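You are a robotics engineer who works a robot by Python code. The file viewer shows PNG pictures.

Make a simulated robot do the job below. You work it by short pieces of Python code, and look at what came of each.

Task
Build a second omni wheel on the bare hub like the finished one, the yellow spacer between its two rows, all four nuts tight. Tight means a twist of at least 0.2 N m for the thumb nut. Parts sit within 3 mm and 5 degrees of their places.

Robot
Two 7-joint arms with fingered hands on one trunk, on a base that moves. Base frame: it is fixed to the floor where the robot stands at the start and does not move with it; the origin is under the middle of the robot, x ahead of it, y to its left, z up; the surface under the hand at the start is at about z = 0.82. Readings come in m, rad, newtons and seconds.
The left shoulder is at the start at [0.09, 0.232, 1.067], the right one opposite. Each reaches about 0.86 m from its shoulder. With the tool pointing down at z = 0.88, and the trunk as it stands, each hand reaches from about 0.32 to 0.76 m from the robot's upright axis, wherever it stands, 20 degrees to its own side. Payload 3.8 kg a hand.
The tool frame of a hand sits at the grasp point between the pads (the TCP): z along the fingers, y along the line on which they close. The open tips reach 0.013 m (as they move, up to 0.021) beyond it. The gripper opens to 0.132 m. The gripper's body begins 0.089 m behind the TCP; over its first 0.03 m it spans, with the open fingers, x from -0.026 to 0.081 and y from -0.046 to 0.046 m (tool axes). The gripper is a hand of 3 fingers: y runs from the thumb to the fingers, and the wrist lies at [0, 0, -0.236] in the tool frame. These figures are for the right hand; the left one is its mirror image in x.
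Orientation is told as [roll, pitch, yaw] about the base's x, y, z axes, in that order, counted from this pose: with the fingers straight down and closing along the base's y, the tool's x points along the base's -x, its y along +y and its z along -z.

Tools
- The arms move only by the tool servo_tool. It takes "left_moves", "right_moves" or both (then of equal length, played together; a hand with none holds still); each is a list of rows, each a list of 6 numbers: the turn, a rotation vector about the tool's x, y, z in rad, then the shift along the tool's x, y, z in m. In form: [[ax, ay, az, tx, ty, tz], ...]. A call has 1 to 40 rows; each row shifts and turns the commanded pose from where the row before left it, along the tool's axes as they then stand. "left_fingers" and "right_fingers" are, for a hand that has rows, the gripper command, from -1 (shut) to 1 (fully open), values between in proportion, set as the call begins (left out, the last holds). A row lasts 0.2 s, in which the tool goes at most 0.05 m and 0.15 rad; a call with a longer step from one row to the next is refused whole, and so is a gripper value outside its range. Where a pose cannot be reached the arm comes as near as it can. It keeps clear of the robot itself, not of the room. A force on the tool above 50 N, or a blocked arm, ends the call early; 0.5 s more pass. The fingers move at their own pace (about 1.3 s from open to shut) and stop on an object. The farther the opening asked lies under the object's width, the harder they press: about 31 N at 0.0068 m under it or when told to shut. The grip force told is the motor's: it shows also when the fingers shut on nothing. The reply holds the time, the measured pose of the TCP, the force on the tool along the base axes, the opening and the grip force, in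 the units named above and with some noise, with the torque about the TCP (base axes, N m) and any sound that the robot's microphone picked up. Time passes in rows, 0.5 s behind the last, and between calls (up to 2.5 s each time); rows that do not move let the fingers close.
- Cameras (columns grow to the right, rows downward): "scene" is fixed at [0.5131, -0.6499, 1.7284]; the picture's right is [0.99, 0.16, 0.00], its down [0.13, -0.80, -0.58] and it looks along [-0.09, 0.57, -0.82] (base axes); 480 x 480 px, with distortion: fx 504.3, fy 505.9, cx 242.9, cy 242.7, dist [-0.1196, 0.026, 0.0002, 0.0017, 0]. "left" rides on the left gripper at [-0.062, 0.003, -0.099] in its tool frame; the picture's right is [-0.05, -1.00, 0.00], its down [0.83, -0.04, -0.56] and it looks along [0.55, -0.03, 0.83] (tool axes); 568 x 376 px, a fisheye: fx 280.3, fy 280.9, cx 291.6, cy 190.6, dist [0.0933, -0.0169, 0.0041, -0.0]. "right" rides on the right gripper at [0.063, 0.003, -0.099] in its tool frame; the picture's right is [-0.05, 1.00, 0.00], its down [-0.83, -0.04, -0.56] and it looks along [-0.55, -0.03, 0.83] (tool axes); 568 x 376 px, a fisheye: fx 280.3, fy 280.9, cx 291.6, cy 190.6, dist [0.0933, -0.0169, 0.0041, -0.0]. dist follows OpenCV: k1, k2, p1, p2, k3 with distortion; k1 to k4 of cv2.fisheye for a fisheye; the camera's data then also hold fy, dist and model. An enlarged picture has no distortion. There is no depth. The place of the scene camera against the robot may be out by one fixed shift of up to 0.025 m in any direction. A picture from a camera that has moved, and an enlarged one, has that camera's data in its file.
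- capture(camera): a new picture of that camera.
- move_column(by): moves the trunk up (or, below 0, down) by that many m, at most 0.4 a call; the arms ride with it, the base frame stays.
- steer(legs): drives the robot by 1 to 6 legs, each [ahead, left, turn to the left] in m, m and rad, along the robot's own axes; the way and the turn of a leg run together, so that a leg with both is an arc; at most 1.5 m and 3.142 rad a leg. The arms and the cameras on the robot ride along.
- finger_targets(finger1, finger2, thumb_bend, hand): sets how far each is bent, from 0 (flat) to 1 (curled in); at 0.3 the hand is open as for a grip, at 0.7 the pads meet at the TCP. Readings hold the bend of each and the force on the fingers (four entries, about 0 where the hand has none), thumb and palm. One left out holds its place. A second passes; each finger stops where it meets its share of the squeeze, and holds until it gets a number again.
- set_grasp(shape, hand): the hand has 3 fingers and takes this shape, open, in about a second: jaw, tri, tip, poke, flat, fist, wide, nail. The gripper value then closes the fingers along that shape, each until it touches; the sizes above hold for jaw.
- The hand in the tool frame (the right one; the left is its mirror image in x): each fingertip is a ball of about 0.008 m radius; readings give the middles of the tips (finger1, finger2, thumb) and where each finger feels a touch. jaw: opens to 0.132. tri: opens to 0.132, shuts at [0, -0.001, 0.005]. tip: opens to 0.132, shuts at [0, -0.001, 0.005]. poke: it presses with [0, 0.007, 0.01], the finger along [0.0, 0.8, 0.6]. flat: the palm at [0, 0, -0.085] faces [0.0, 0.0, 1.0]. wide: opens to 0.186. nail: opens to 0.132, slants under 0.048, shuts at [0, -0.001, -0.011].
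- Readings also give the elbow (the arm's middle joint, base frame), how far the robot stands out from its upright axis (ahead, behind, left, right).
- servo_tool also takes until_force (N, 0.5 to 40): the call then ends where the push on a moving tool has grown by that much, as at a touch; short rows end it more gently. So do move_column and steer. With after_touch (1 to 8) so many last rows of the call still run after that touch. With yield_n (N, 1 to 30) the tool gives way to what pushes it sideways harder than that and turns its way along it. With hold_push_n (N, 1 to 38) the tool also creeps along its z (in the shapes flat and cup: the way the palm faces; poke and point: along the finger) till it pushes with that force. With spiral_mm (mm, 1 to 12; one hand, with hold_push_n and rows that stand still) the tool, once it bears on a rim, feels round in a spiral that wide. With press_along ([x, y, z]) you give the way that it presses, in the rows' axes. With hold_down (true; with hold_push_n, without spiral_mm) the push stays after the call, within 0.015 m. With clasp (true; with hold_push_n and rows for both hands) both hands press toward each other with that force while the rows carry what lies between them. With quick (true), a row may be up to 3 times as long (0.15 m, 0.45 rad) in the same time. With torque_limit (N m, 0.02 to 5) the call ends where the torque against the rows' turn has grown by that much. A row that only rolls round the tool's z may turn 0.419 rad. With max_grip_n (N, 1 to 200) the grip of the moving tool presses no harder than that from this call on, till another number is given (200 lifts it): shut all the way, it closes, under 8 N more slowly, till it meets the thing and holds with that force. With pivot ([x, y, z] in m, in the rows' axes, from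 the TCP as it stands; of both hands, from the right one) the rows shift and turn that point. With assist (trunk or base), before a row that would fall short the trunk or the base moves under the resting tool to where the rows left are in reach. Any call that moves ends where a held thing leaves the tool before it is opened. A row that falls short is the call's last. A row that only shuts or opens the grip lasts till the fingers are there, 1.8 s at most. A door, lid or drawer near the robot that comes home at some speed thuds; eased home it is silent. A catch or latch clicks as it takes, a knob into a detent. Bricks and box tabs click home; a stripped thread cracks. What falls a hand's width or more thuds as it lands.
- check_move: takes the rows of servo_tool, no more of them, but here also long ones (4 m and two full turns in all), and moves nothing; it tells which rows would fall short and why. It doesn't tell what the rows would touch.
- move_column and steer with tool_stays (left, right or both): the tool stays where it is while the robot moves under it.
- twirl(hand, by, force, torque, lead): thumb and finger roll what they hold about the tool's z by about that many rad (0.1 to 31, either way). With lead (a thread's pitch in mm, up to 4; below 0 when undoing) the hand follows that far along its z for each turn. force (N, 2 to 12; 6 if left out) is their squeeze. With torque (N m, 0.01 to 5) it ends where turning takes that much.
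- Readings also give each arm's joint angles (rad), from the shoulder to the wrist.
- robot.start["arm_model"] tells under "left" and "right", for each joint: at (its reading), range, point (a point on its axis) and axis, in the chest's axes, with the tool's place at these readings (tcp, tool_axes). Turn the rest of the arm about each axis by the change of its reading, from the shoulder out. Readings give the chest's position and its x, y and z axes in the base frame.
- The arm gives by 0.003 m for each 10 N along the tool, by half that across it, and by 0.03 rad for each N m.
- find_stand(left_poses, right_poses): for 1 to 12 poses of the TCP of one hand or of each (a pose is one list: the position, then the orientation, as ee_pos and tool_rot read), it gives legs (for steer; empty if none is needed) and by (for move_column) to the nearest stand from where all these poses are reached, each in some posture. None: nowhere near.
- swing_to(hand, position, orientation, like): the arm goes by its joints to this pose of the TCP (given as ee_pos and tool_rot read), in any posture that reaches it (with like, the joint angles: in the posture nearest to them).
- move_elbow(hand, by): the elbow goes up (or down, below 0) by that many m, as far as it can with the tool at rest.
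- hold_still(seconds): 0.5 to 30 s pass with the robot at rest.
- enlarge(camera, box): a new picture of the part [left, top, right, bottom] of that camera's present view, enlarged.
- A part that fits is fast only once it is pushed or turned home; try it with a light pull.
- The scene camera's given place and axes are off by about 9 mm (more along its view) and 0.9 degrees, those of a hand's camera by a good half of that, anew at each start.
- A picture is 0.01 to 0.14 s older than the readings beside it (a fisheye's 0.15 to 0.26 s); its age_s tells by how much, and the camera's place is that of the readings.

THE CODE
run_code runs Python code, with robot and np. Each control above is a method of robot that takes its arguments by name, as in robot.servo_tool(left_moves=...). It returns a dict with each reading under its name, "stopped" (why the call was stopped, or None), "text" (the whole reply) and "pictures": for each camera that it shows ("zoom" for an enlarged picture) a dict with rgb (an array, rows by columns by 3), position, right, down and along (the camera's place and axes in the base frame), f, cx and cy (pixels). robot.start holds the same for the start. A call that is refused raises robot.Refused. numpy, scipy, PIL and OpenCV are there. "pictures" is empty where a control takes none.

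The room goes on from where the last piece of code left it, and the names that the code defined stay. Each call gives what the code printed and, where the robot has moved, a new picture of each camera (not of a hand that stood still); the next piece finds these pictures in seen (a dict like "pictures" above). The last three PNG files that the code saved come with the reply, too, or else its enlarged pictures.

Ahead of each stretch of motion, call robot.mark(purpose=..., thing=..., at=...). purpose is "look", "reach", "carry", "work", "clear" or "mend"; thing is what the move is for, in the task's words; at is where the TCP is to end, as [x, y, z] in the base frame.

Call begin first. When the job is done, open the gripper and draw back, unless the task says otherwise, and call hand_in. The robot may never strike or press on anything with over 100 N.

Request:
begin()

```text
The code runs in /workdir/runs/start0.
time: 0.0
left_ee_pos: [0.2968, 0.0647, 1.1234]
left_tool_rot: [-0.002, 0.0, -0.001]
left_contact_force: [-0.4, -0.7, 0.0]
left_wrist_torque: [-0.02, -0.01, 0.02]
left_width: 0.1316
left_finger_force: 0.0
left_shape: jaw
left_bend: [0.3, 0.3, 0.3]
left_finger forces: [0.1, 0.0, 0.0, 0.0, 0.0, 0.0]
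left_fingertips: [[-0.0114, 0.0745, 0.0048], [0.012, 0.0748, 0.0058], [0.0004, -0.0748, 0.0038]]
left_joint angles: [2.642, 1.019, -1.068, 1.962, -0.754, 1.841, 0.171]
left_elbow: [0.3266, 0.3472, 1.2582]
right_ee_pos: [0.3827, -0.2156, 1.0556]
right_tool_rot: [0.002, 0.0, 0.0]
right_contact_force: [-0.1, -0.2, -0.4]
right_wrist_torque: [-0.03, -0.01, 0.0]
right_width: 0.1317
right_finger_force: 0.1
right_shape: jaw
right_bend: [0.3, 0.3, 0.3]
right_finger forces: [0.1, 0.1, 0.0, 0.1, 0.1, 0.1]
right_fingertips: [[0.0114, 0.0738, 0.0047], [-0.0118, 0.0738, 0.0052], [-0.0004, -0.0748, 0.0042]]
right_joint angles: [0.339, 2.527, 0.606, 1.923, -0.635, 1.478, 2.363]
right_elbow: [0.159, -0.4166, 1.293]
trunk travel left (down, up): [-0.35, 0.132]
robot x, y, heading: [0.0006, -0.0042, -0.003]
stands out: [0.434, 0.28, 0.414, 0.493]
chest position: [0.0459, -0.0007, 1.048]
chest axes: [[0.874, 0.0, -0.4859], [0.0, 1.0, 0.0], [0.4859, 0.0, 0.874]]
at 0 s; pictures: scene, right, left
```

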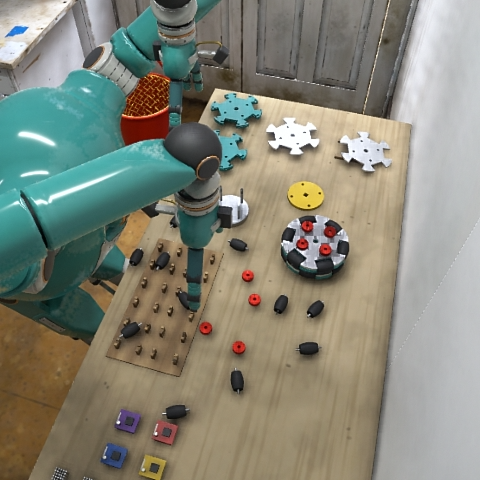

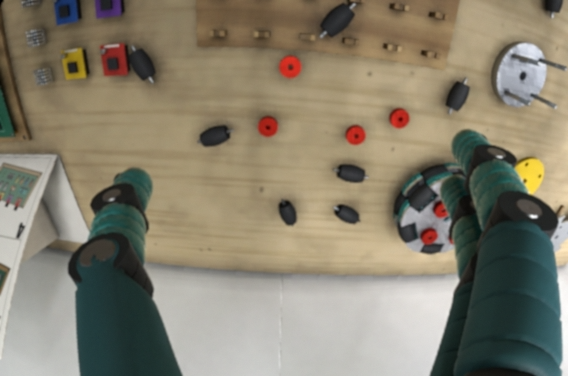

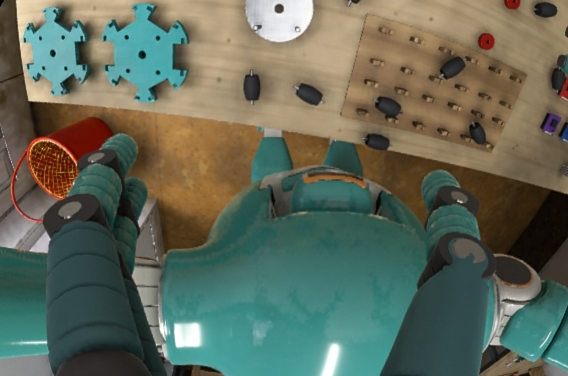

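```python
from PIL import Image
import cv2
print(robot.start.keys())
print(robot.start['arm_model'])
for k,p in robot.start['pictures'].items():
    print(k,{a:b for a,b in p.items() if a!='rgb'})
r=robot.enlarge(camera='scene',box=[270,205,360,295])
print({a:b for a,b in r['pictures']['zoom'].items() if a!='rgb'})
r=robot.enlarge(camera='scene',box=[200,80,400,280])
r=robot.enlarge(camera='scene',box=[90,220,330,460])
```

```text
dict_keys(['stopped', 'text', 'time', 'left_ee_pos', 'left_tool_rot', 'left_contact_force', 'left_wrist_torque', 'left_width', 'left_finger_force', 'left_shape', 'left_bend', 'left_finger forces', 'left_fingertips', 'left_joint angles', 'left_elbow', 'right_ee_pos', 'right_tool_rot', 'right_contact_force', 'right_wrist_torque', 'right_width', 'right_finger_force', 'right_shape', 'right_bend', 'right_finger forces', 'right_fingertips', 'right_joint angles', 'right_elbow', 'trunk travel left (down, up)', 'robot x, y, heading', 'stands out', 'chest position', 'chest axes', 'pictures', 'arm_model'])
{'left': {'at': [2.64278, 1.01857, -1.06849, 1.96245, -0.75363, 1.84132, 0.17104], 'range': [[-1.15192, 2.96706], [-0.40143, 2.56563], [-2.56563, 2.56563], [0.03491, 2.51327], [-2.86234, 2.86234], [-2.00713, 2.00713], [-3.00197, 3.00197]], 'point': [[0.02, 0.1739, 0.0], [0.0298, 0.2316, 0.0366], [0.0646, 0.2735, 0.1165], [0.1415, 0.3463, 0.318], [0.1237, 0.2581, 0.3611], [0.0684, 0.066, 0.3925], [0.0952, 0.066, 0.3445]], 'axis': [[0.0, -0.9553, -0.2955], [-0.8781, -0.1414, 0.4571], [-0.3602, -0.4335, -0.826], [0.9213, -0.3046, -0.2418], [0.2731, 0.9494, -0.1553], [0.8613, -0.1694, 0.4791], [-0.486, 0.0013, 0.874]], 'slides': [False, False, False, False, False, False, False], 'tcp': [0.1833, 0.0657, 0.186], 'tool_axes': [[-0.874, -0.0008, -0.486], [-0.0001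, 1.0, -0.0015], [0.486, -0.0013, -0.874]]}, 'right': {'at': [0.33929, 2.52689, 0.60615, 1.92353, -0.63513, 1.4776, 2.36283], 'range': [[-1.15192, 2.96706], [-0.40143, 2.56563], [-2.56563, 2.56563], [0.03491, 2.51327], [-2.86234, 2.86234], [-2.00713, 2.00713], [-3.00197, 3.00197]], 'point': [[0.02, -0.1739, 0.0], [0.0268, -0.2426, 0.0011], [0.0072, -0.2993, 0.0769], [-0.0202, -0.4159, 0.2705], [0.043, -0.3592, 0.3228], [0.1759, -0.2159, 0.3753], [0.2026, -0.2158, 0.3273]], 'axis': [[0.0, -0.9553, 0.2955], [-0.943, -0.0984, -0.318], [-0.2031, -0.587, 0.7837], [-0.754, 0.6044, 0.2572], [0.6564, 0.7083, 0.2597], [-0.6219, 0.7029, -0.3452], [0.4863, 0.0012, -0.8738]], 'slides': [False, False, False, False, False, False, False], 'tcp': [0.2908, -0.2156, 0.1688], 'tool_axes': [[-0.8738, 0.0006, -0.4863], [0.0, 1.0, 0.0013], [0.4863, 0.0012, -0.8738]]}}
scene {'position': array([ 0.5131, -0.6499,  1.7284]), 'right': array([0.9866, 0.1632, 0.    ]), 'down': array([ 0.1331, -0.8048, -0.5785]), 'along': array([-0.0944,  0.5707, -0.8157]), 'f': 504.3, 'cx': 242.9, 'cy': 242.7, 'fy': 505.9, 'dist': array([-0.1196,  0.026 ,  0.0002,  0.0017,  0.    ]), 'model': 'radial', 'age_s': 0.029}
right {'position': array([ 0.3206, -0.2111,  1.1558]), 'right': array([0.0531, 0.9986, 0.003 ]), 'down': array([ 0.8306, -0.0458,  0.5549]), 'along': array([ 0.5543, -0.027 , -0.8319]), 'f': 280.3, 'cx': 291.6, 'cy': 190.6, 'fy': 280.9, 'dist': array([ 0.0933, -0.0169,  0.0041, -0.    ]), 'model': 'fisheye', 'age_s': 0.238}
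left {'position': array([0.3592, 0.0693, 1.2211]), 'right': array([ 0.0518, -0.9986,  0.0026]), 'down': array([-0.8308, -0.0417,  0.555 ]), 'along': array([-0.554 , -0.0309, -0.8319]), 'f': 280.3, 'cx': 291.6, 'cy': 190.6, 'fy': 280.9, 'dist': array([ 0.0933, -0.0169,  0.0041, -0.    ]), 'model': 'fisheye', 'age_s': 0.227}
{'position': array([ 0.5131, -0.6499,  1.7284]), 'right': array([0.9866, 0.1632, 0.    ]), 'down': array([ 0.1331, -0.8048, -0.5785]), 'along': array([-0.0944,  0.5707, -0.8157]), 'f': 2667.7, 'cx': -143.3, 'cy': 201.1, 'age_s': 0.029}
at 0 s; pictures: 002_zoom.png, 003_zoom.png, 004_zoom.png
```

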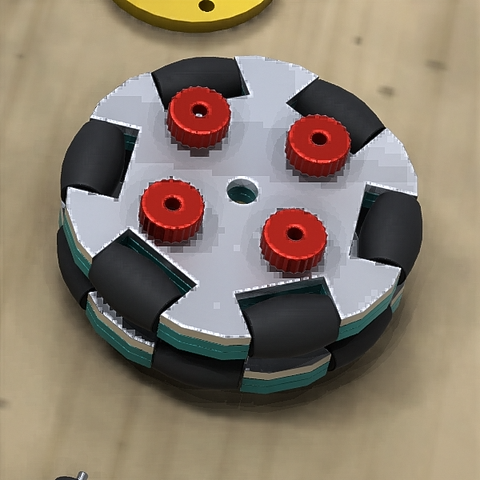

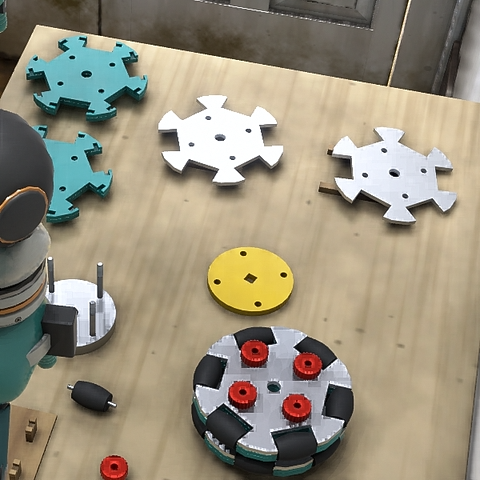

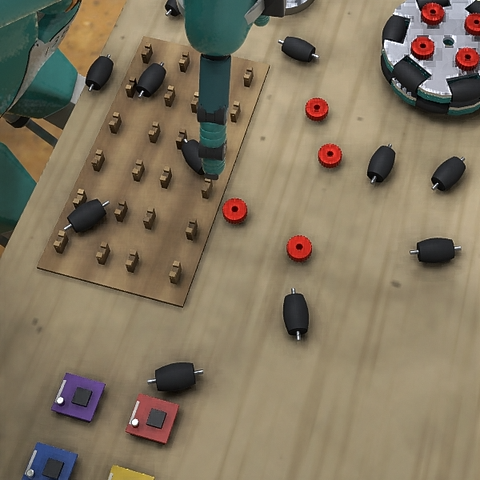

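```python
r=robot.enlarge(camera='scene',box=[205,85,285,165])
r=robot.enlarge(camera='scene',box=[255,100,335,180])
r=robot.enlarge(camera='scene',box=[325,115,405,195])
```

```text
at 0 s; pictures: 005_zoom.png, 006_zoom.png, 007_zoom.png
```

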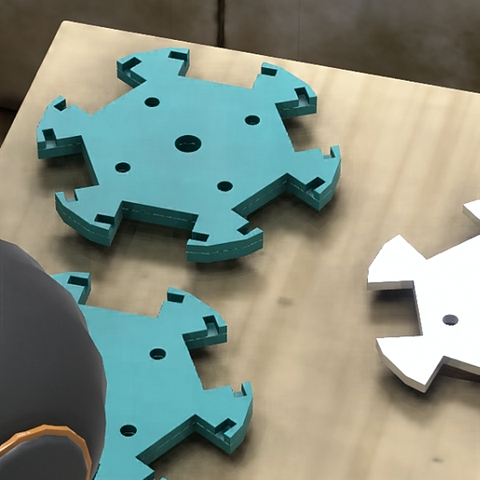

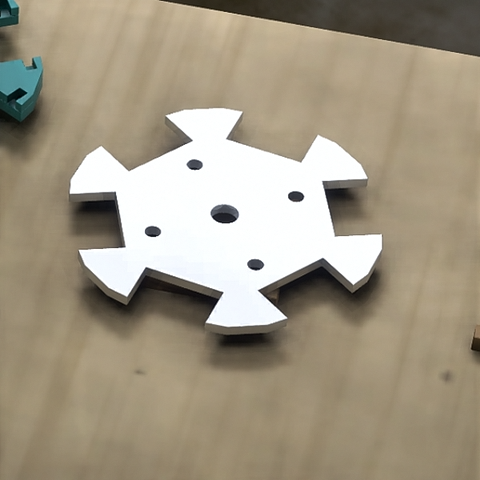

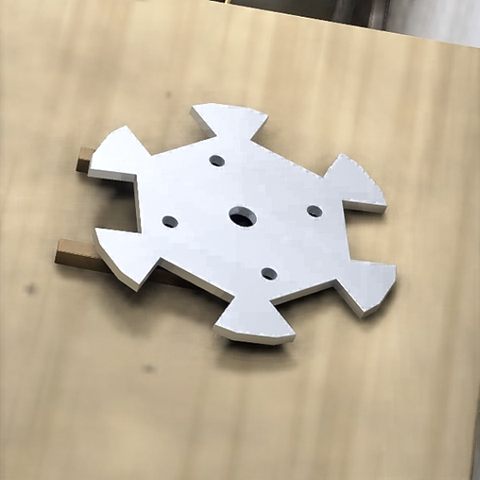

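```python
r=robot.enlarge(camera='left',box=[10,0,200,125])
r=robot.enlarge(camera='left',box=[220,0,400,125])
r=robot.enlarge(camera='left',box=[330,0,550,160])
```

```text
at 0 s; pictures: 008_zoom.png, 009_zoom.png, 010_zoom.png
```

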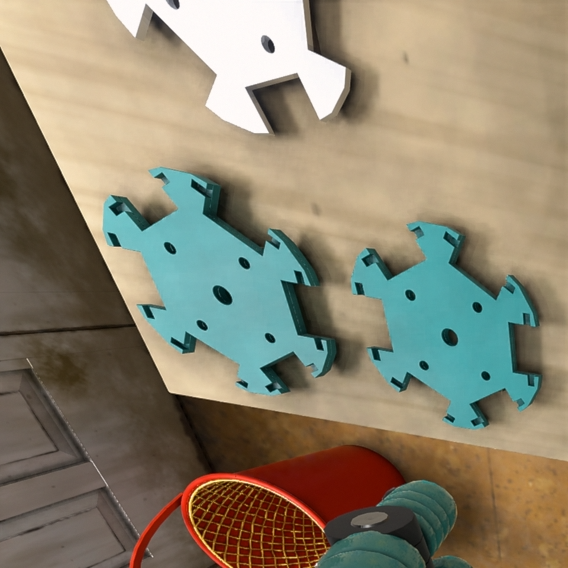

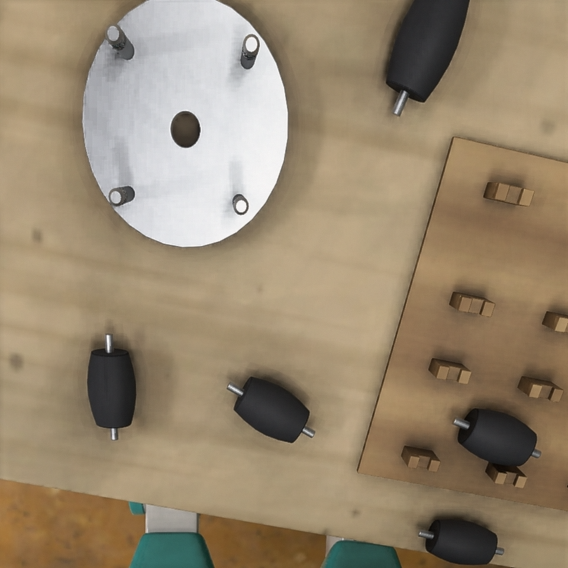

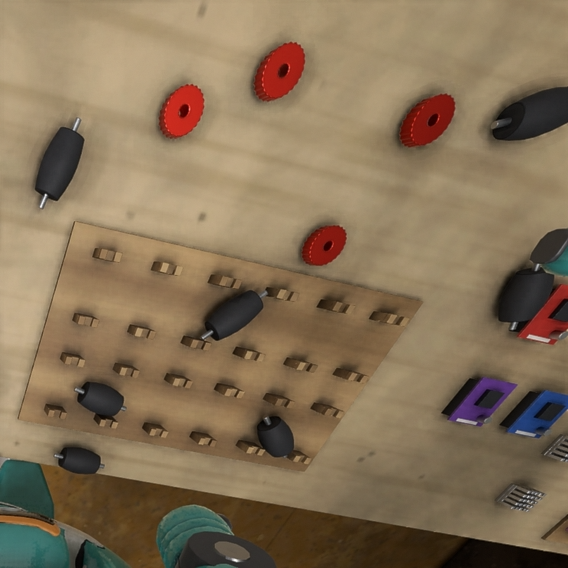

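```python
r=robot.enlarge(camera='right',box=[468,20,568,130])
r=robot.enlarge(camera='right',box=[380,150,490,260])
r=robot.enlarge(camera='scene',box=[205,175,275,245])
```

```text
at 0 s; pictures: 011_zoom.png, 012_zoom.png, 013_zoom.png
```

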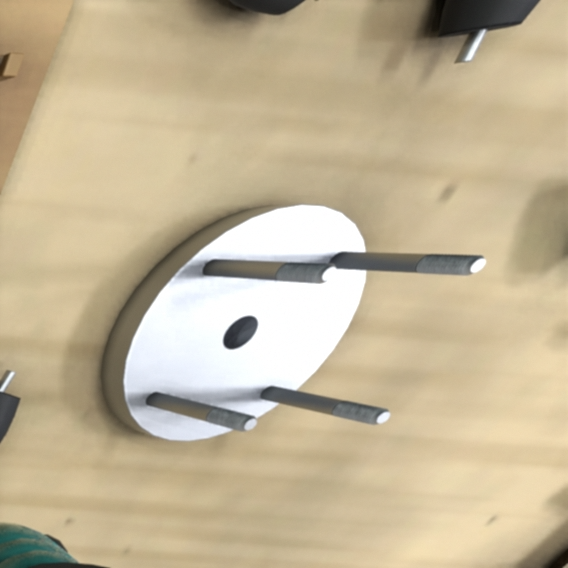

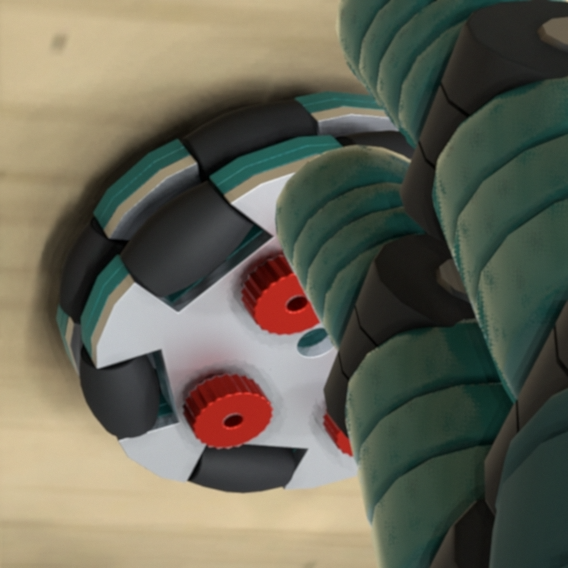

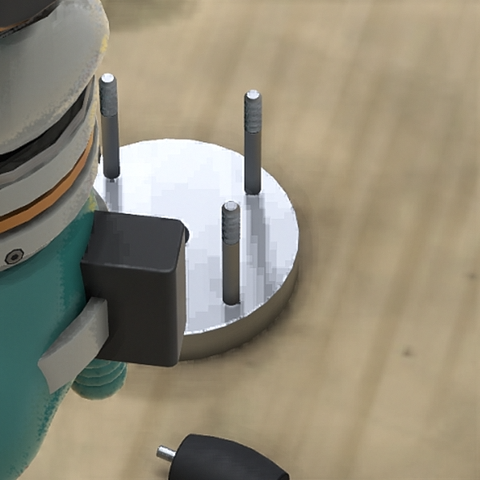

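```python
import os, pickle
from scipy.spatial.transform import Rotation as Rot
from scipy.optimize import least_squares
np.set_printoptions(precision=4,suppress=True,linewidth=160)
print(os.getcwd(), sorted(os.listdir('.')))
def camR(p): return np.array([p['right'],p['down'],p['along']]).T
def ray_cam(p,uv):
    uv=np.atleast_2d(np.array(uv,float))
    f=p['f']; fy=p.get('fy',f)
    K=np.array([[f,0,p['cx']],[0,fy,p['cy']],[0,0,1]])
    m=p.get('model')
    if m=='fisheye':
        n=cv2.fisheye.undistortPoints(uv.reshape(-1,1,2),K,np.array(p['dist'],float)).reshape(-1,2)
    elif m=='radial':
        n=cv2.undistortPoints(uv.reshape(-1,1,2),K,np.array(p['dist'],float)).reshape(-1,2)
    else:
        n=(uv-[p['cx'],p['cy']])/[f,fy]
    d=np.c_[n,np.ones(len(n))]
    return d/np.linalg.norm(d,axis=1,keepdims=True)
def ray(p,uv): return ray_cam(p,uv)@camR(p).T
def onz(p,uv,z):
    d=ray(p,uv); t=(z-p['position'][2])/d[:,2]
    return np.squeeze(p['position']+d*t[:,None])
def proj_cam(p,Xc):
    Xc=np.atleast_2d(Xc)
    f=p['f']; fy=p.get('fy',f); m=p.get('model')
    if m=='fisheye':
        r=np.hypot(Xc[:,0],Xc[:,1]); th=np.arctan2(r,Xc[:,2]); k=p['dist']
        td=th*(1+k[0]*th**2+k[1]*th**4+k[2]*th**6+k[3]*th**8)
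        n=Xc[:,:2]*(td/np.maximum(r,1e-12))[:,None]
    else:
        n=Xc[:,:2]/Xc[:,2:3]
        if m=='radial':
            k1,k2,p1,p2,k3=p['dist']; x,y=n.T; r2=x*x+y*y; s=1+k1*r2+k2*r2**2+k3*r2**3
            n=np.c_[x*s+2*p1*x*y+p2*(r2+2*x*x), y*s+p1*(r2+2*y*y)+2*p2*x*y]
    return n*[f,fy]+[p['cx'],p['cy']]
def proj(p,X): return proj_cam(p,(np.atleast_2d(X)-p['position'])@camR(p))
def tri(obs):
    A=np.zeros((3,3));b=np.zeros(3)
    for p,uv in obs:
        d=ray(p,uv)[0]; M=np.eye(3)-np.outer(d,d); A+=M; b+=M@p['position']
    X=np.linalg.solve(A,b)
    return X,[np.linalg.norm(np.cross(ray(p,uv)[0],X-p['position'])) for p,uv in obs]
S0=robot.start['pictures']
Z={}
def zoom(cam,box,name=None):
    p=robot.enlarge(camera=cam,box=[int(round(b)) for b in box])['pictures']['zoom']
    if name: Z[name]=p
    return p
hubR=zoom('right',[468,20,568,130],'hubR'); hubL=zoom('left',[220,0,400,125],'hubL'); hubS=zoom('scene',[205,175,275,245],'hubS')
for p in (hubR,hubL,hubS): print({a:b for a,b in p.items() if a!='rgb'},p['rgb'].shape)
# stud tops
for a,b,c in [((329,273),(240,206),None),((478,265),(115,198),(108,78)),((383,417),(114,34),(253,94)),((249,424),(251,44),(232,205))]:
    print(tri([(hubR,a),(hubL,b)]), tri([(hubR,a),(hubS,c)]) if c else None)
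print(tri([(hubR,(240,332)),(hubL,(185,129))]))
for a,b in [((290,66),(486,42)),((355,134),(513,2))]:
    print(tri([(S0['right'],a),(S0['left'],b)]))
for a,b in [((290,66),(205,328)),((355,134),(254,299)),((399,118),(247,275)),((267,126),(238,347))]:
    print(tri([(S0['right'],a),(S0['scene'],b)]))
```

```text
/workdir/runs/start0 ['.link', '.mark', '.new', '.shown', 'now.json', 'pics', 'printed.txt']
{'position': array([ 0.3206, -0.2111,  1.1558]), 'right': array([0.0531, 0.9986, 0.003 ]), 'down': array([ 0.8306, -0.0458,  0.5549]), 'along': array([ 0.5543, -0.027 , -0.8319]), 'f': 691.7, 'cx': -489.7, 'cy': 693.4, 'age_s': 0.238} (568, 568, 3)
{'position': array([0.3592, 0.0693, 1.2211]), 'right': array([ 0.0518, -0.9986,  0.0026]), 'down': array([-0.8308, -0.0417,  0.555 ]), 'along': array([-0.554 , -0.0309, -0.8319]), 'f': 755.9, 'cx': 222.3, 'cy': 676.5, 'age_s': 0.227} (568, 568, 3)
{'position': array([ 0.5131, -0.6499,  1.7284]), 'right': array([0.9866, 0.1632, 0.    ]), 'down': array([ 0.1331, -0.8048, -0.5785]), 'along': array([-0.0944,  0.5707, -0.8157]), 'f': 3449.2, 'cx': 259.7, 'cy': 463.6, 'age_s': 0.029} (480, 480, 3)
(array([0.3478, 0.0614, 0.887 ]), [np.float64(0.0013016189153405638), np.float64(0.0013014528874862373)]) None
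(array([0.3479, 0.1081, 0.8882]), [np.float64(0.0012937767875333404), np.float64(0.0012935542952794813)]) (array([0.3461, 0.0522, 0.9288]), [np.float64(0.006144992612882841), np.float64(0.006144929795006987)])
(array([0.3952, 0.1071, 0.8887]), [np.float64(0.0009439094963631451), np.float64(0.0009432501235912035)]) (array([0.3895, 0.0678, 0.9138]), [np.float64(0.0069994204140594075), np.float64(0.006999322055503804)])
(array([0.3953, 0.0607, 0.8871]), [np.float64(0.0007778826734742262), np.float64(0.0007771845213143862)]) (array([0.3903, 0.0291, 0.9078]), [np.float64(0.008127727751388703), np.float64(0.00812764376772929)])
(array([0.3717, 0.0845, 0.8408]), [np.float64(0.001449925547089873), np.float64(0.0014495816368672062)])
(array([ 0.3709, -0.2146,  0.8283]), [np.float64(0.00021094298554294108), np.float64(0.00021091309039227845)])
(array([ 0.4159, -0.1613,  0.9342]), [np.float64(0.002499677511478111), np.float64(0.002499650284509257)])
(array([ 0.3696, -0.2182,  0.8021]), [np.float64(0.006098509852157236), np.float64(0.006098448593366445)])
(array([ 0.4569, -0.1412,  0.8178]), [np.float64(0.007489337401357809), np.float64(0.00748920691286715)])
(array([ 0.4335, -0.0886,  0.8248]), [np.float64(0.008826867436822827), np.float64(0.008826758934243506)])
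(array([ 0.4425, -0.2521,  0.8132]), [np.float64(0.005832754126253509), np.float64(0.005832637492369833)])
at 0 s; pictures: 014_zoom.png, 015_zoom.png, 016_zoom.png
```

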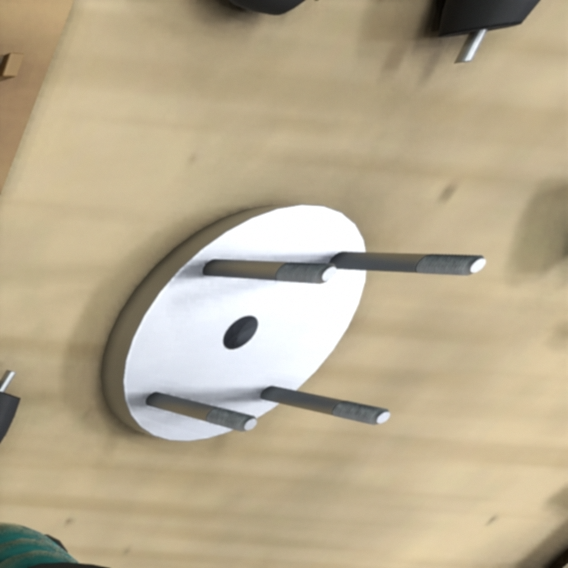

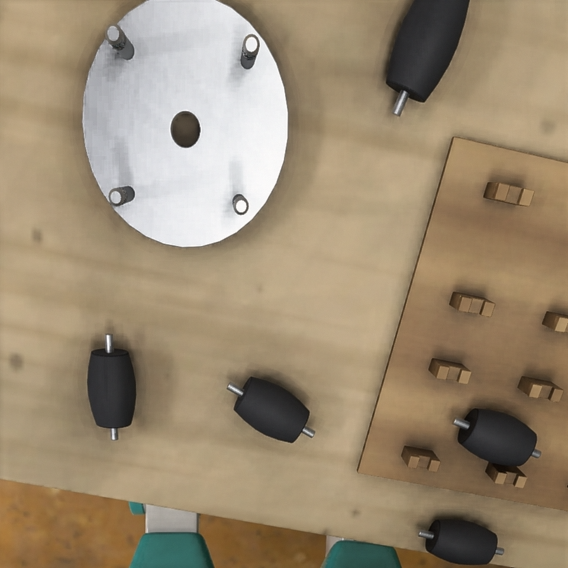

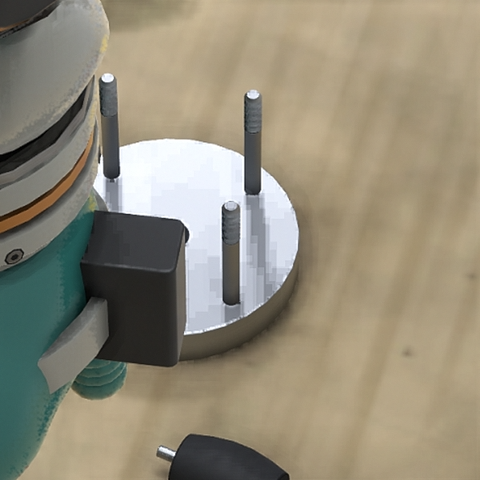

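```python
big=zoom('scene',[90,220,330,460],'big'); bigL=zoom('left',[330,0,550,160],'bigL')
up=zoom('scene',[200,80,400,280],'up'); tealL=zoom('left',[10,0,200,125],'tealL'); tealS=zoom('scene',[205,85,285,165],'tealS')
# corresponding points
pts=[
 [('R',hubR,(478,265)),('L',hubL,(115,198)),('S',hubS,(108,78))],
 [('R',hubR,(383,417)),('L',hubL,(114,34)),('S',hubS,(253,94))],
 [('R',hubR,(249,424)),('L',hubL,(251,44)),('S',hubS,(232,205))],
 [('R',hubR,(329,273)),('L',hubL,(240,206))],
 [('R',hubR,(240,332)),('L',hubL,(185,129))],
 [('R',S0['right'],(290,66.5)),('L',bigL,(326,244)),('S',big,(235,208.5))],
 [('R',S0['right'],(399,118)),('L',bigL,(183,111)),('S',big,(316.5,107))],
 [('R',S0['right'],(355,134.5)),('L',bigL,(283,70)),('S',big,(330,153.5))],
 [('R',S0['right'],(268,126)),('L',bigL,(433,119)),('S',big,(299.5,246.5))],
 [('L',tealL,(222,295)),('S',tealS,(188,143))],
 [('L',tealL,(169,247)),('S',tealS,(252,120))],
 [('L',tealL,(244,263)),('S',tealS,(225,186))],
 [('L',tealL,(270,338)),('S',tealS,(122,167))],
 [('L',tealL,(202,325)),('S',tealS,(152,102))],
 [('L',tealL,(410,295)),('S',tealS,(157,353))],
 [('L',tealL,(477,307)),('S',tealS,(128,430))],
 [('L',bigL,(76,221)),('S',big,(269,65))],
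 [('L',bigL,(421,299)),('S',big,(184,305))],
 [('L',bigL,(305,469)),('S',big,(38,267))],
 [('L',bigL,(20,417)),('S',big,(144,37))],
]
def corr(p,d):
    q=dict(p); R=Rot.from_rotvec(d[3:]).as_matrix()
    q['position']=p['position']+d[:3]
    for k in('right','down','along'): q[k]=R@p[k]
    return q
X0=np.array([tri([(p,uv) for c,p,uv in o])[0] for o in pts])
def res(x):
    D={'S':x[:6],'L':x[6:12],'R':x[12:18]}; X=x[18:].reshape(-1,3); r=[]
    for o,Xi in zip(pts,X):
        for c,p,uv in o: r+=list((proj(corr(p,D[c]),Xi)[0]-uv)/1.0)
    r+=list(x[:3]/0.016)+list(x[3:6]/0.009)+list(x[6:9]/0.003)+list(x[9:12]/0.005)+list(x[12:15]/0.003)+list(x[15:18]/0.005)
    # level constraints
    for g in ([0,1,2,3],[5,6,7,8],[9,10,11,12,13,14,15],[16,17,18,19]):
        r+=list((X[g,2]-X[g,2].mean())/0.0002)
    return np.array(r)
s=least_squares(res,np.r_[np.zeros(18),X0.ravel()])
print(s.x[:18].reshape(3,6)); print(s.x[18:].reshape(-1,3)); print(np.round(s.fun[:96],1))
DS,DL,DR=s.x[:6],s.x[6:12],s.x[12:18]
def ortho(p,x0,x1,y0,y1,z,res=0.001):
    xs=np.arange(x1,x0,-res); ys=np.arange(y1,y0,-res)
    G=np.stack(np.meshgrid(xs,ys,indexing='ij'),-1).reshape(-1,2)
    uv=proj(p,np.c_[G,np.full(len(G),z)]).reshape(len(xs),len(ys),2).astype(np.float32)
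    return cv2.remap(np.ascontiguousarray(p['rgb']),uv[...,0],uv[...,1],cv2.INTER_CUBIC)
im=ortho(corr(S0['scene'],DS),0.15,0.8,-0.55,0.55,0.83)
for x in np.arange(0.2,0.8,0.1):
    v=int(round((0.8-x)*1000)); cv2.line(im,(0,v),(1100,v),(0,0,255),1); cv2.putText(im,'%.1f'%x,(0,v),0,0.5,(0,0,255),1)
for y in np.arange(-0.5,0.55,0.1):
    u=int(round((0.55-y)*1000)); cv2.line(im,(u,0),(u,650),(0,0,255),1); cv2.putText(im,'%.1f'%y,(u,12),0,0.5,(0,0,255),1)
Image.fromarray(im).save('map.png')
```

```text
[[-0.0165  0.0028 -0.0044  0.0133 -0.0081 -0.0218]
 [ 0.0003  0.      0.0029 -0.0009  0.0078  0.0041]
 [ 0.0003 -0.0001 -0.0028 -0.0066 -0.0022  0.0035]]
[[ 0.3465  0.1085  0.8816]
 [ 0.3946  0.1081  0.8817]
 [ 0.3948  0.0602  0.8816]
 [ 0.3465  0.0607  0.8816]
 [ 0.3706  0.0844  0.8343]
 [ 0.371  -0.2161  0.8329]
 [ 0.4351 -0.0852  0.8329]
 [ 0.4568 -0.1401  0.8329]
 [ 0.4407 -0.2477  0.833 ]
 [ 0.3324  0.4332  0.8391]
 [ 0.3593  0.454   0.8392]
 [ 0.3533  0.4063  0.8391]
 [ 0.3053  0.4122  0.8391]
 [ 0.3116  0.4596  0.8391]
 [ 0.34    0.2941  0.8391]
 [ 0.3352  0.2461  0.8391]
 [ 0.3748 -0.0319  0.8234]
 [ 0.3401 -0.3183  0.8234]
 [ 0.1914 -0.3019  0.8234]
 [ 0.2273 -0.0144  0.8234]]
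[-0.1 -0.3  0.5 -0.6 -0.2 -0.8 -0.4  0.  -0.7 -0.2 -0.5  0.3  0.1 -0.1 -0.  -0.6 -0.6  0.1  0.1 -0.1  0.1 -0.2 -0.   0.1 -0.   0.1  0.5 -0.2  0.5  0.4  0.5
 -0.2  0.8  0.3  0.3  0.1 -0.   0.3  0.4  0.7 -0.1  0.2 -0.1  0.4 -0.7  0.3 -0.6 -0.2 -0.   0.3 -0.1  0.1 -0.   0.1  0.1  0.5  0.5 -0.  -0.1 -0.2 -0.2  0.1
  0.1  0.3  0.2 -0.1  0.   0.1  0.1  0.   0.   0.3  0.2 -0.   0.3  0.2  0.2 -0.2 -0.1  0.2  0.5  0.3  0.2  0.3  0.3 -0.2 -0.2  0.2  0.3  0.3  0.   0.6  0.7
  0.1 -1.   0.2]
at 0 s; pictures: map.png
```

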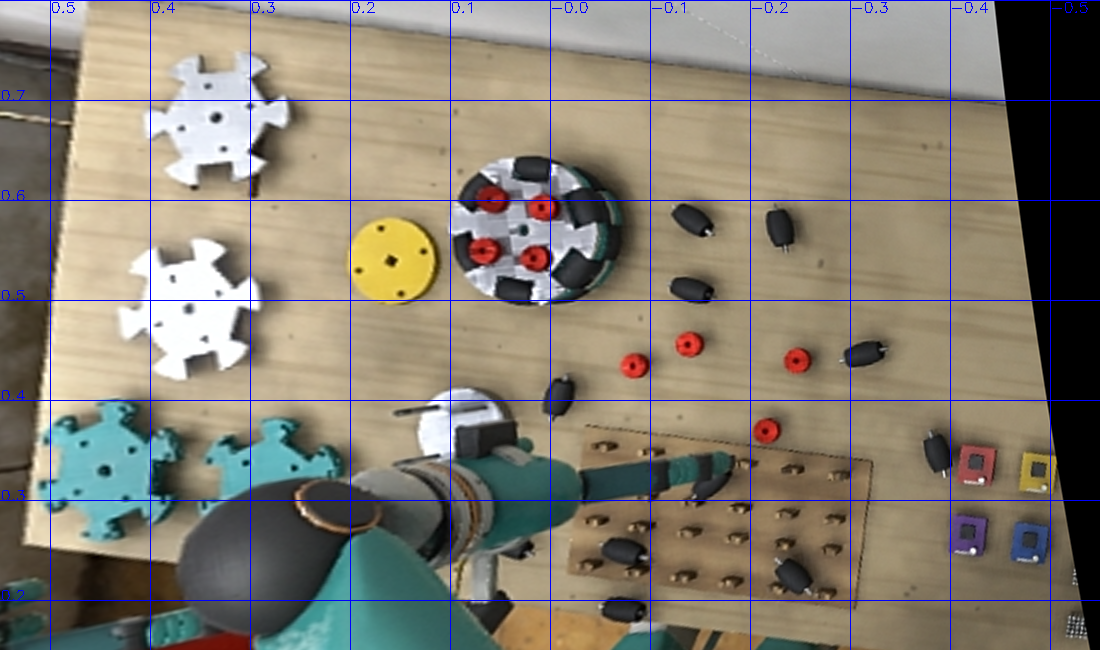

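```python
DD={'scene':DS,'left':DL,'right':DR}
def zoom_at(cam,X,half=40,base=None):
    base=base or S0[cam]
    uv=proj(corr(base,DD[cam]),X)[0]
    H,W=base['rgb'].shape[:2]
    u=np.clip(uv[0],half,W-half); v=np.clip(uv[1],half,H-half)
    return corr(zoom(cam,[u-half,v-half,u+half,v+half]),DD[cam])
def ortho_c(p,c,half,z,res=0.0002,grid=0.01):
    im=ortho(p,c[0]-half,c[0]+half,c[1]-half,c[1]+half,z,res).copy()
    if grid:
        n=im.shape[0]
        for k in np.arange(-int(half/grid),int(half/grid)+1):
            for j in np.arange(-int(half/grid),int(half/grid)+1):
                u=int(round((half-k*grid)/res)); v=int(round((half-j*grid)/res))
                cv2.circle(im,(u,v),1 if (k or j) else 3,(255,0,0),-1)
    return im
t1=zoom_at('left',[0.313,0.273,0.839],60); t2=zoom_at('scene',[0.332,0.433,0.839],40); t2L=zoom_at('left',[0.332,0.433,0.839],50)
a=ortho_c(t1,[0.3137,0.2725],0.08,0.8391); b=ortho_c(t2,[0.3324,0.4332],0.08,0.8391)
Image.fromarray(np.hstack([a[:800,:800],b[:800,:800]])).save('o1.png')
c1=zoom_at('scene',[0.487,0.355,0.836],40); c2=zoom_at('scene',[0.68,0.33,0.836],40)
a=ortho_c(c1,[0.487,0.355],0.08,0.836); b=ortho_c(c2,[0.68,0.33],0.08,0.836)
Image.fromarray(np.hstack([a[:800,:800],b[:800,:800]])).save('o2.png')
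sp=zoom_at('scene',[0.54,0.16,0.828],40); fw=zoom_at('scene',[0.565,0.0,0.86],42)
a=ortho_c(sp,[0.54,0.16],0.08,0.828); b=ortho_c(fw,[0.565,0.0],0.08,0.872)
Image.fromarray(np.hstack([a[:800,:800],b[:800,:800]])).save('o3.png')
```

```text
at 0 s; pictures: o1.png, o2.png, o3.png
```

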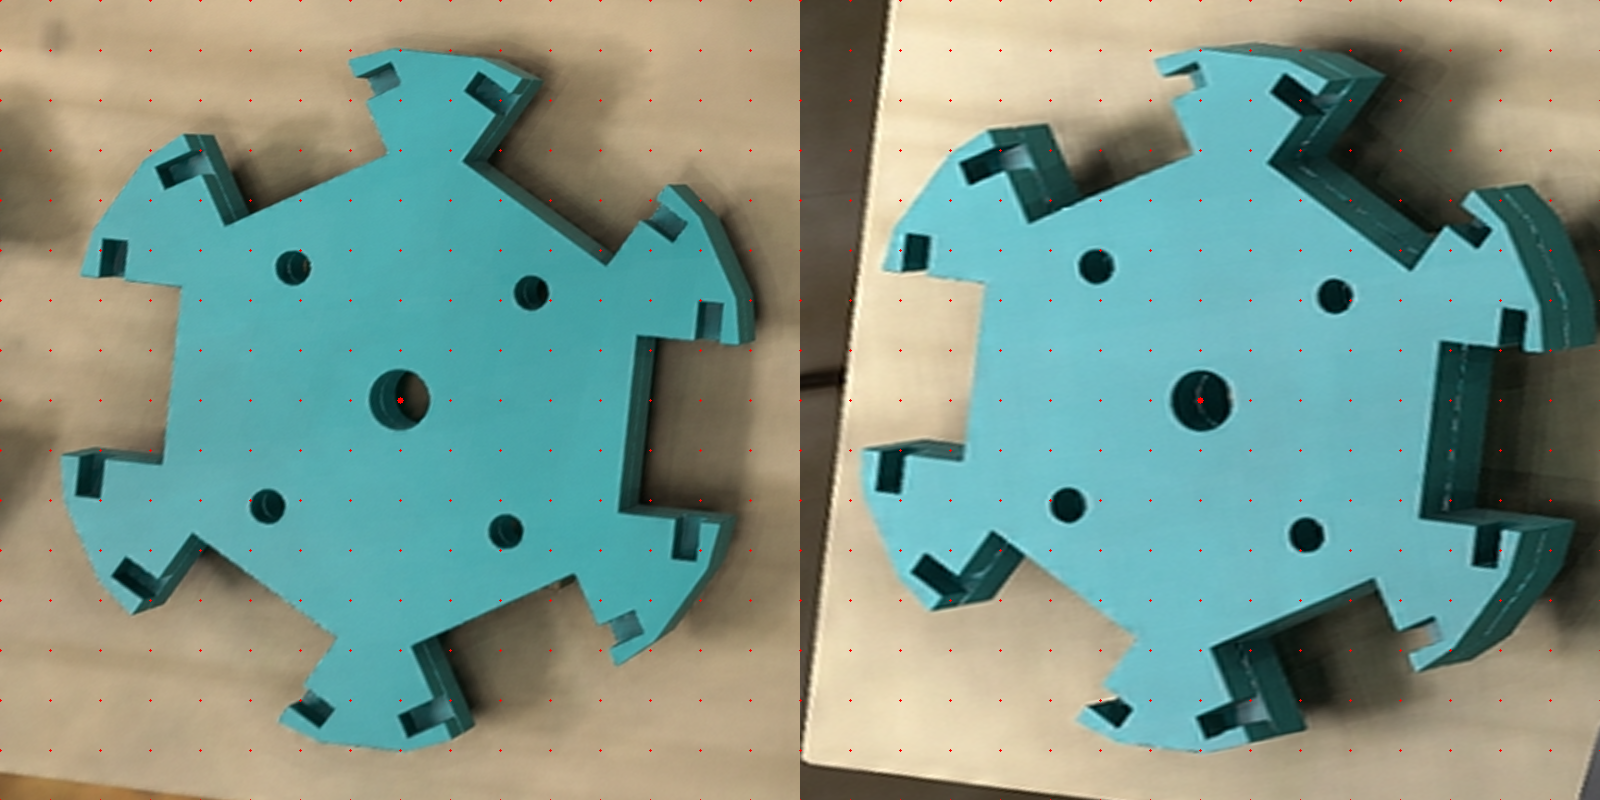

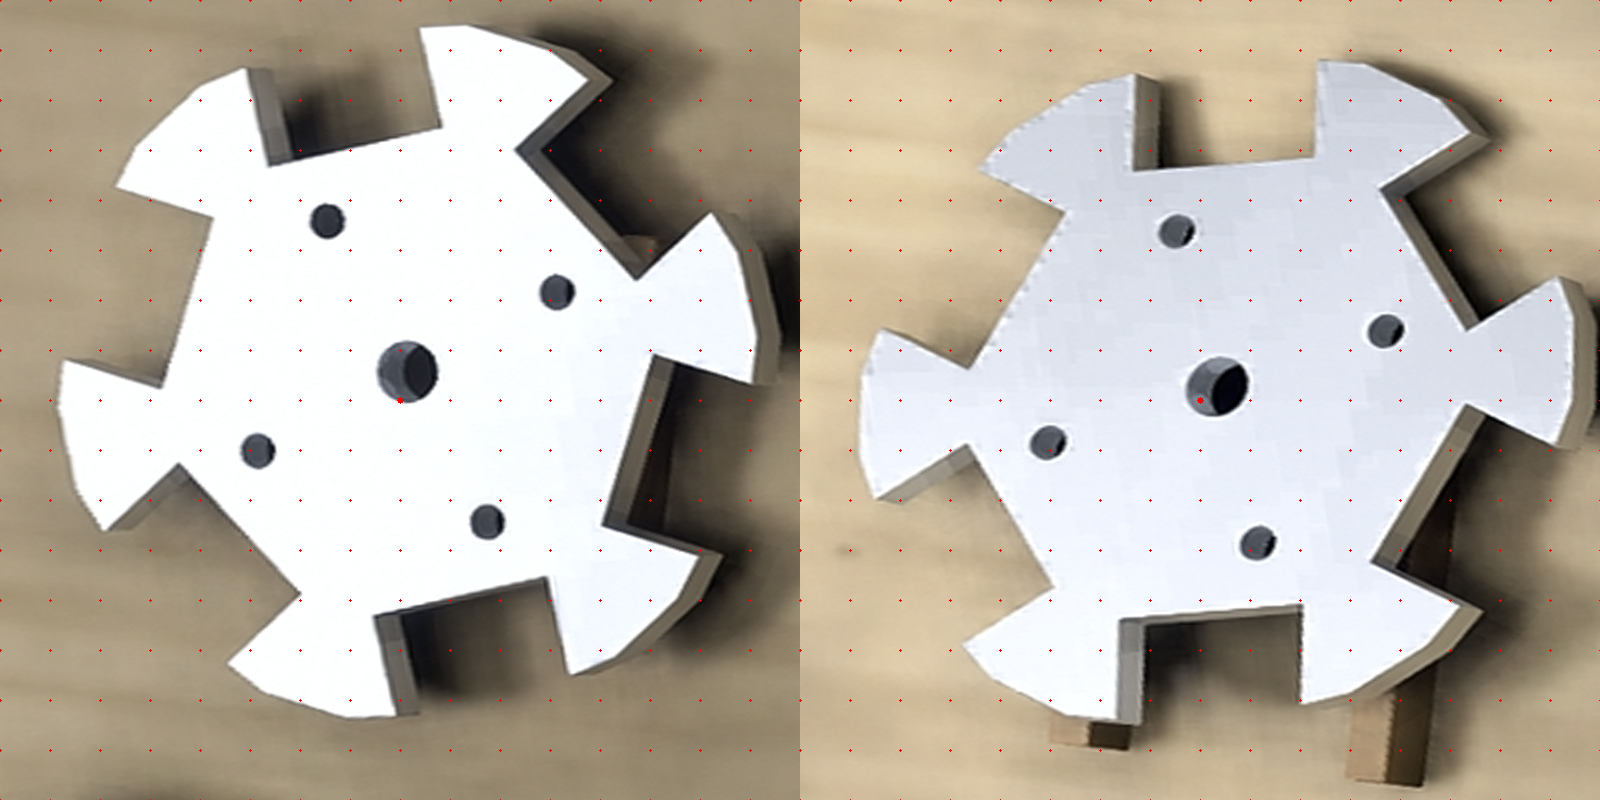

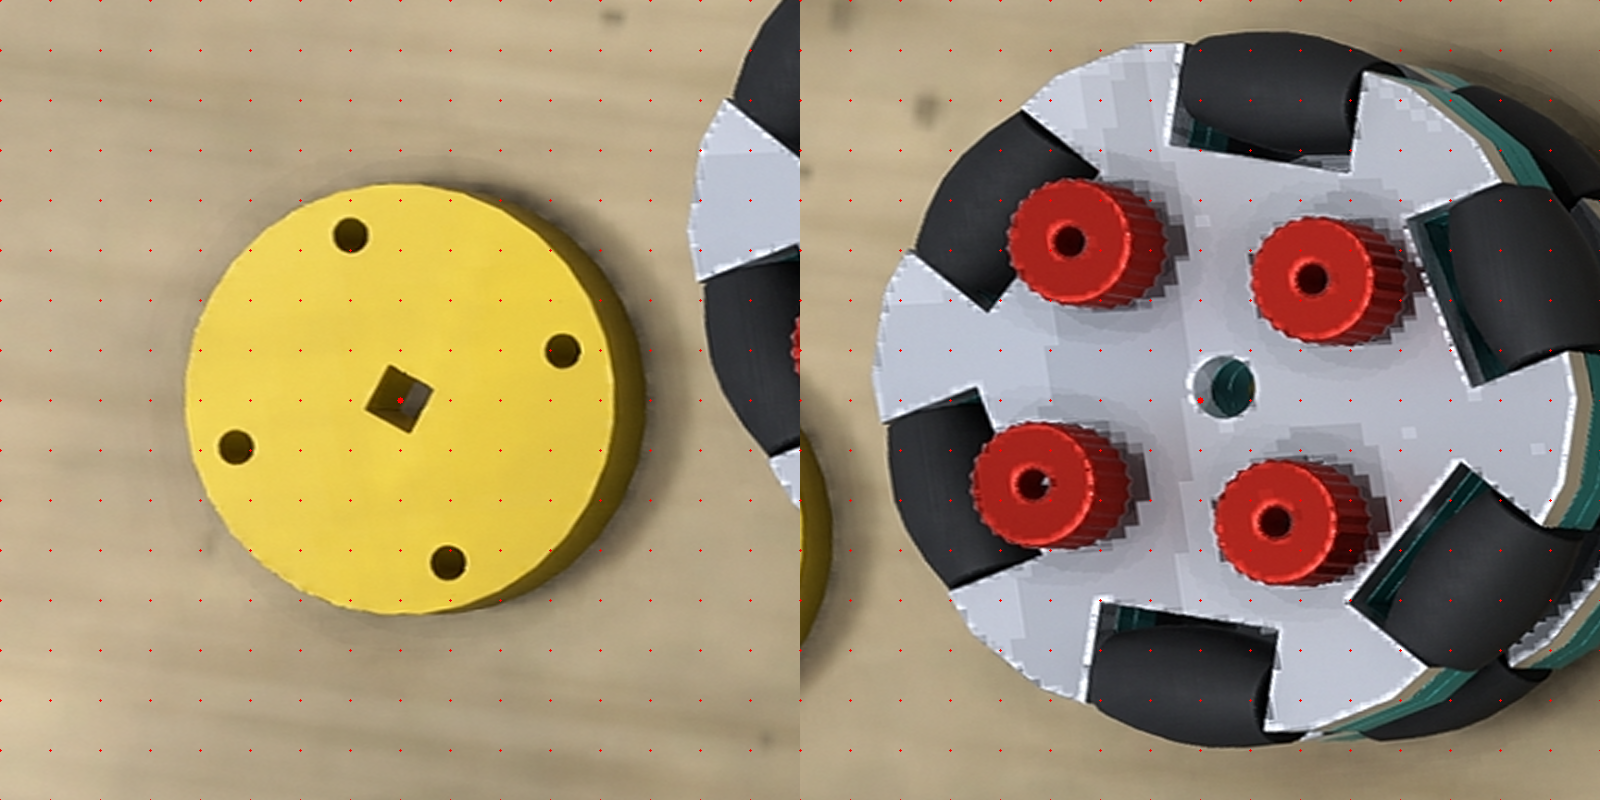

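```python
def Rtool(rpy): return Rot.from_euler('xyz',rpy).as_matrix()@np.diag([-1.,1,-1])
st=robot.start
for h in('left','right'):
    R=Rtool(st[h+'_tool_rot']); p=S0[h]
    print(h,R.T@(p['position']-st[h+'_ee_pos']),'\n',R.T@camR(p))
def tool_plane_view(p,pos,R,x,res=0.0003,y=(-0.12,0.12),z=(-0.1,0.04)):
    ys=np.arange(y[0],y[1],res); zs=np.arange(z[0],z[1],res)
    Zg,Yg=np.meshgrid(zs,ys,indexing='ij')
    P=np.c_[np.full(Yg.size,x),Yg.ravel(),Zg.ravel()]@R.T+pos
    uv=proj(p,P).reshape(*Yg.shape,2).astype(np.float32)
    im=cv2.remap(np.ascontiguousarray(p['rgb']),uv[...,0],uv[...,1],cv2.INTER_CUBIC)
    for yy in np.arange(np.ceil(y[0]*100),y[1]*100):
        for zz in np.arange(np.ceil(z[0]*100),z[1]*100):
            cv2.circle(im,(int((yy/100-y[0])/res),int((zz/100-z[0])/res)),1 if (yy or zz) else 3,(255,0,0),-1)
    return im
a=tool_plane_view(S0['right'],np.array(st['right_ee_pos']),Rtool(st['right_tool_rot']),0.0)
b=tool_plane_view(S0['right'],np.array(st['right_ee_pos']),Rtool(st['right_tool_rot']),0.012)
Image.fromarray(np.vstack([a,b])).save('f.png')
p=zoom('scene',[140,20,240,140]); q=zoom('scene',[150,190,270,320])
Image.fromarray(np.hstack([p['rgb'],q['rgb']])).save('g.png')
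r1=zoom_at('left',[0.25,0.09,0.832],48); r2=zoom_at('right',[0.445,-0.31,0.832],48)
print(onz(corr(S0['left'],DL),(252,87),0.832),onz(corr(S0['right'],DR),(214,136),0.832))
a=ortho_c(r1,onz(corr(S0['left'],DL),(252,87),0.832),0.03,0.832,0.0001); b=ortho_c(r2,onz(corr(S0['right'],DR),(214,136),0.832),0.03,0.832,0.0001)
Image.fromarray(np.hstack([a[:600,:600],b[:600,:600]])).save('h.png')
c=robot.capture(camera='left'); print(c.keys(), c['text'])
```

```text
left [-0.0624  0.0045 -0.0977] 
 [[-0.0528  0.8308  0.554 ]
 [-0.9986 -0.0436 -0.0298]
 [-0.0006 -0.5549  0.832 ]]
right [ 0.0621  0.0047 -0.1002] 
 [[-0.0531 -0.8306 -0.5543]
 [ 0.9986 -0.0447 -0.0287]
 [-0.001  -0.555   0.8318]]
[0.2649 0.1181 0.832 ] [ 0.4493 -0.316   0.832 ]
dict_keys(['stopped', 'text', 'taken', 'pictures']) taken
at 0 s; pictures: f.png, g.png, h.png
```

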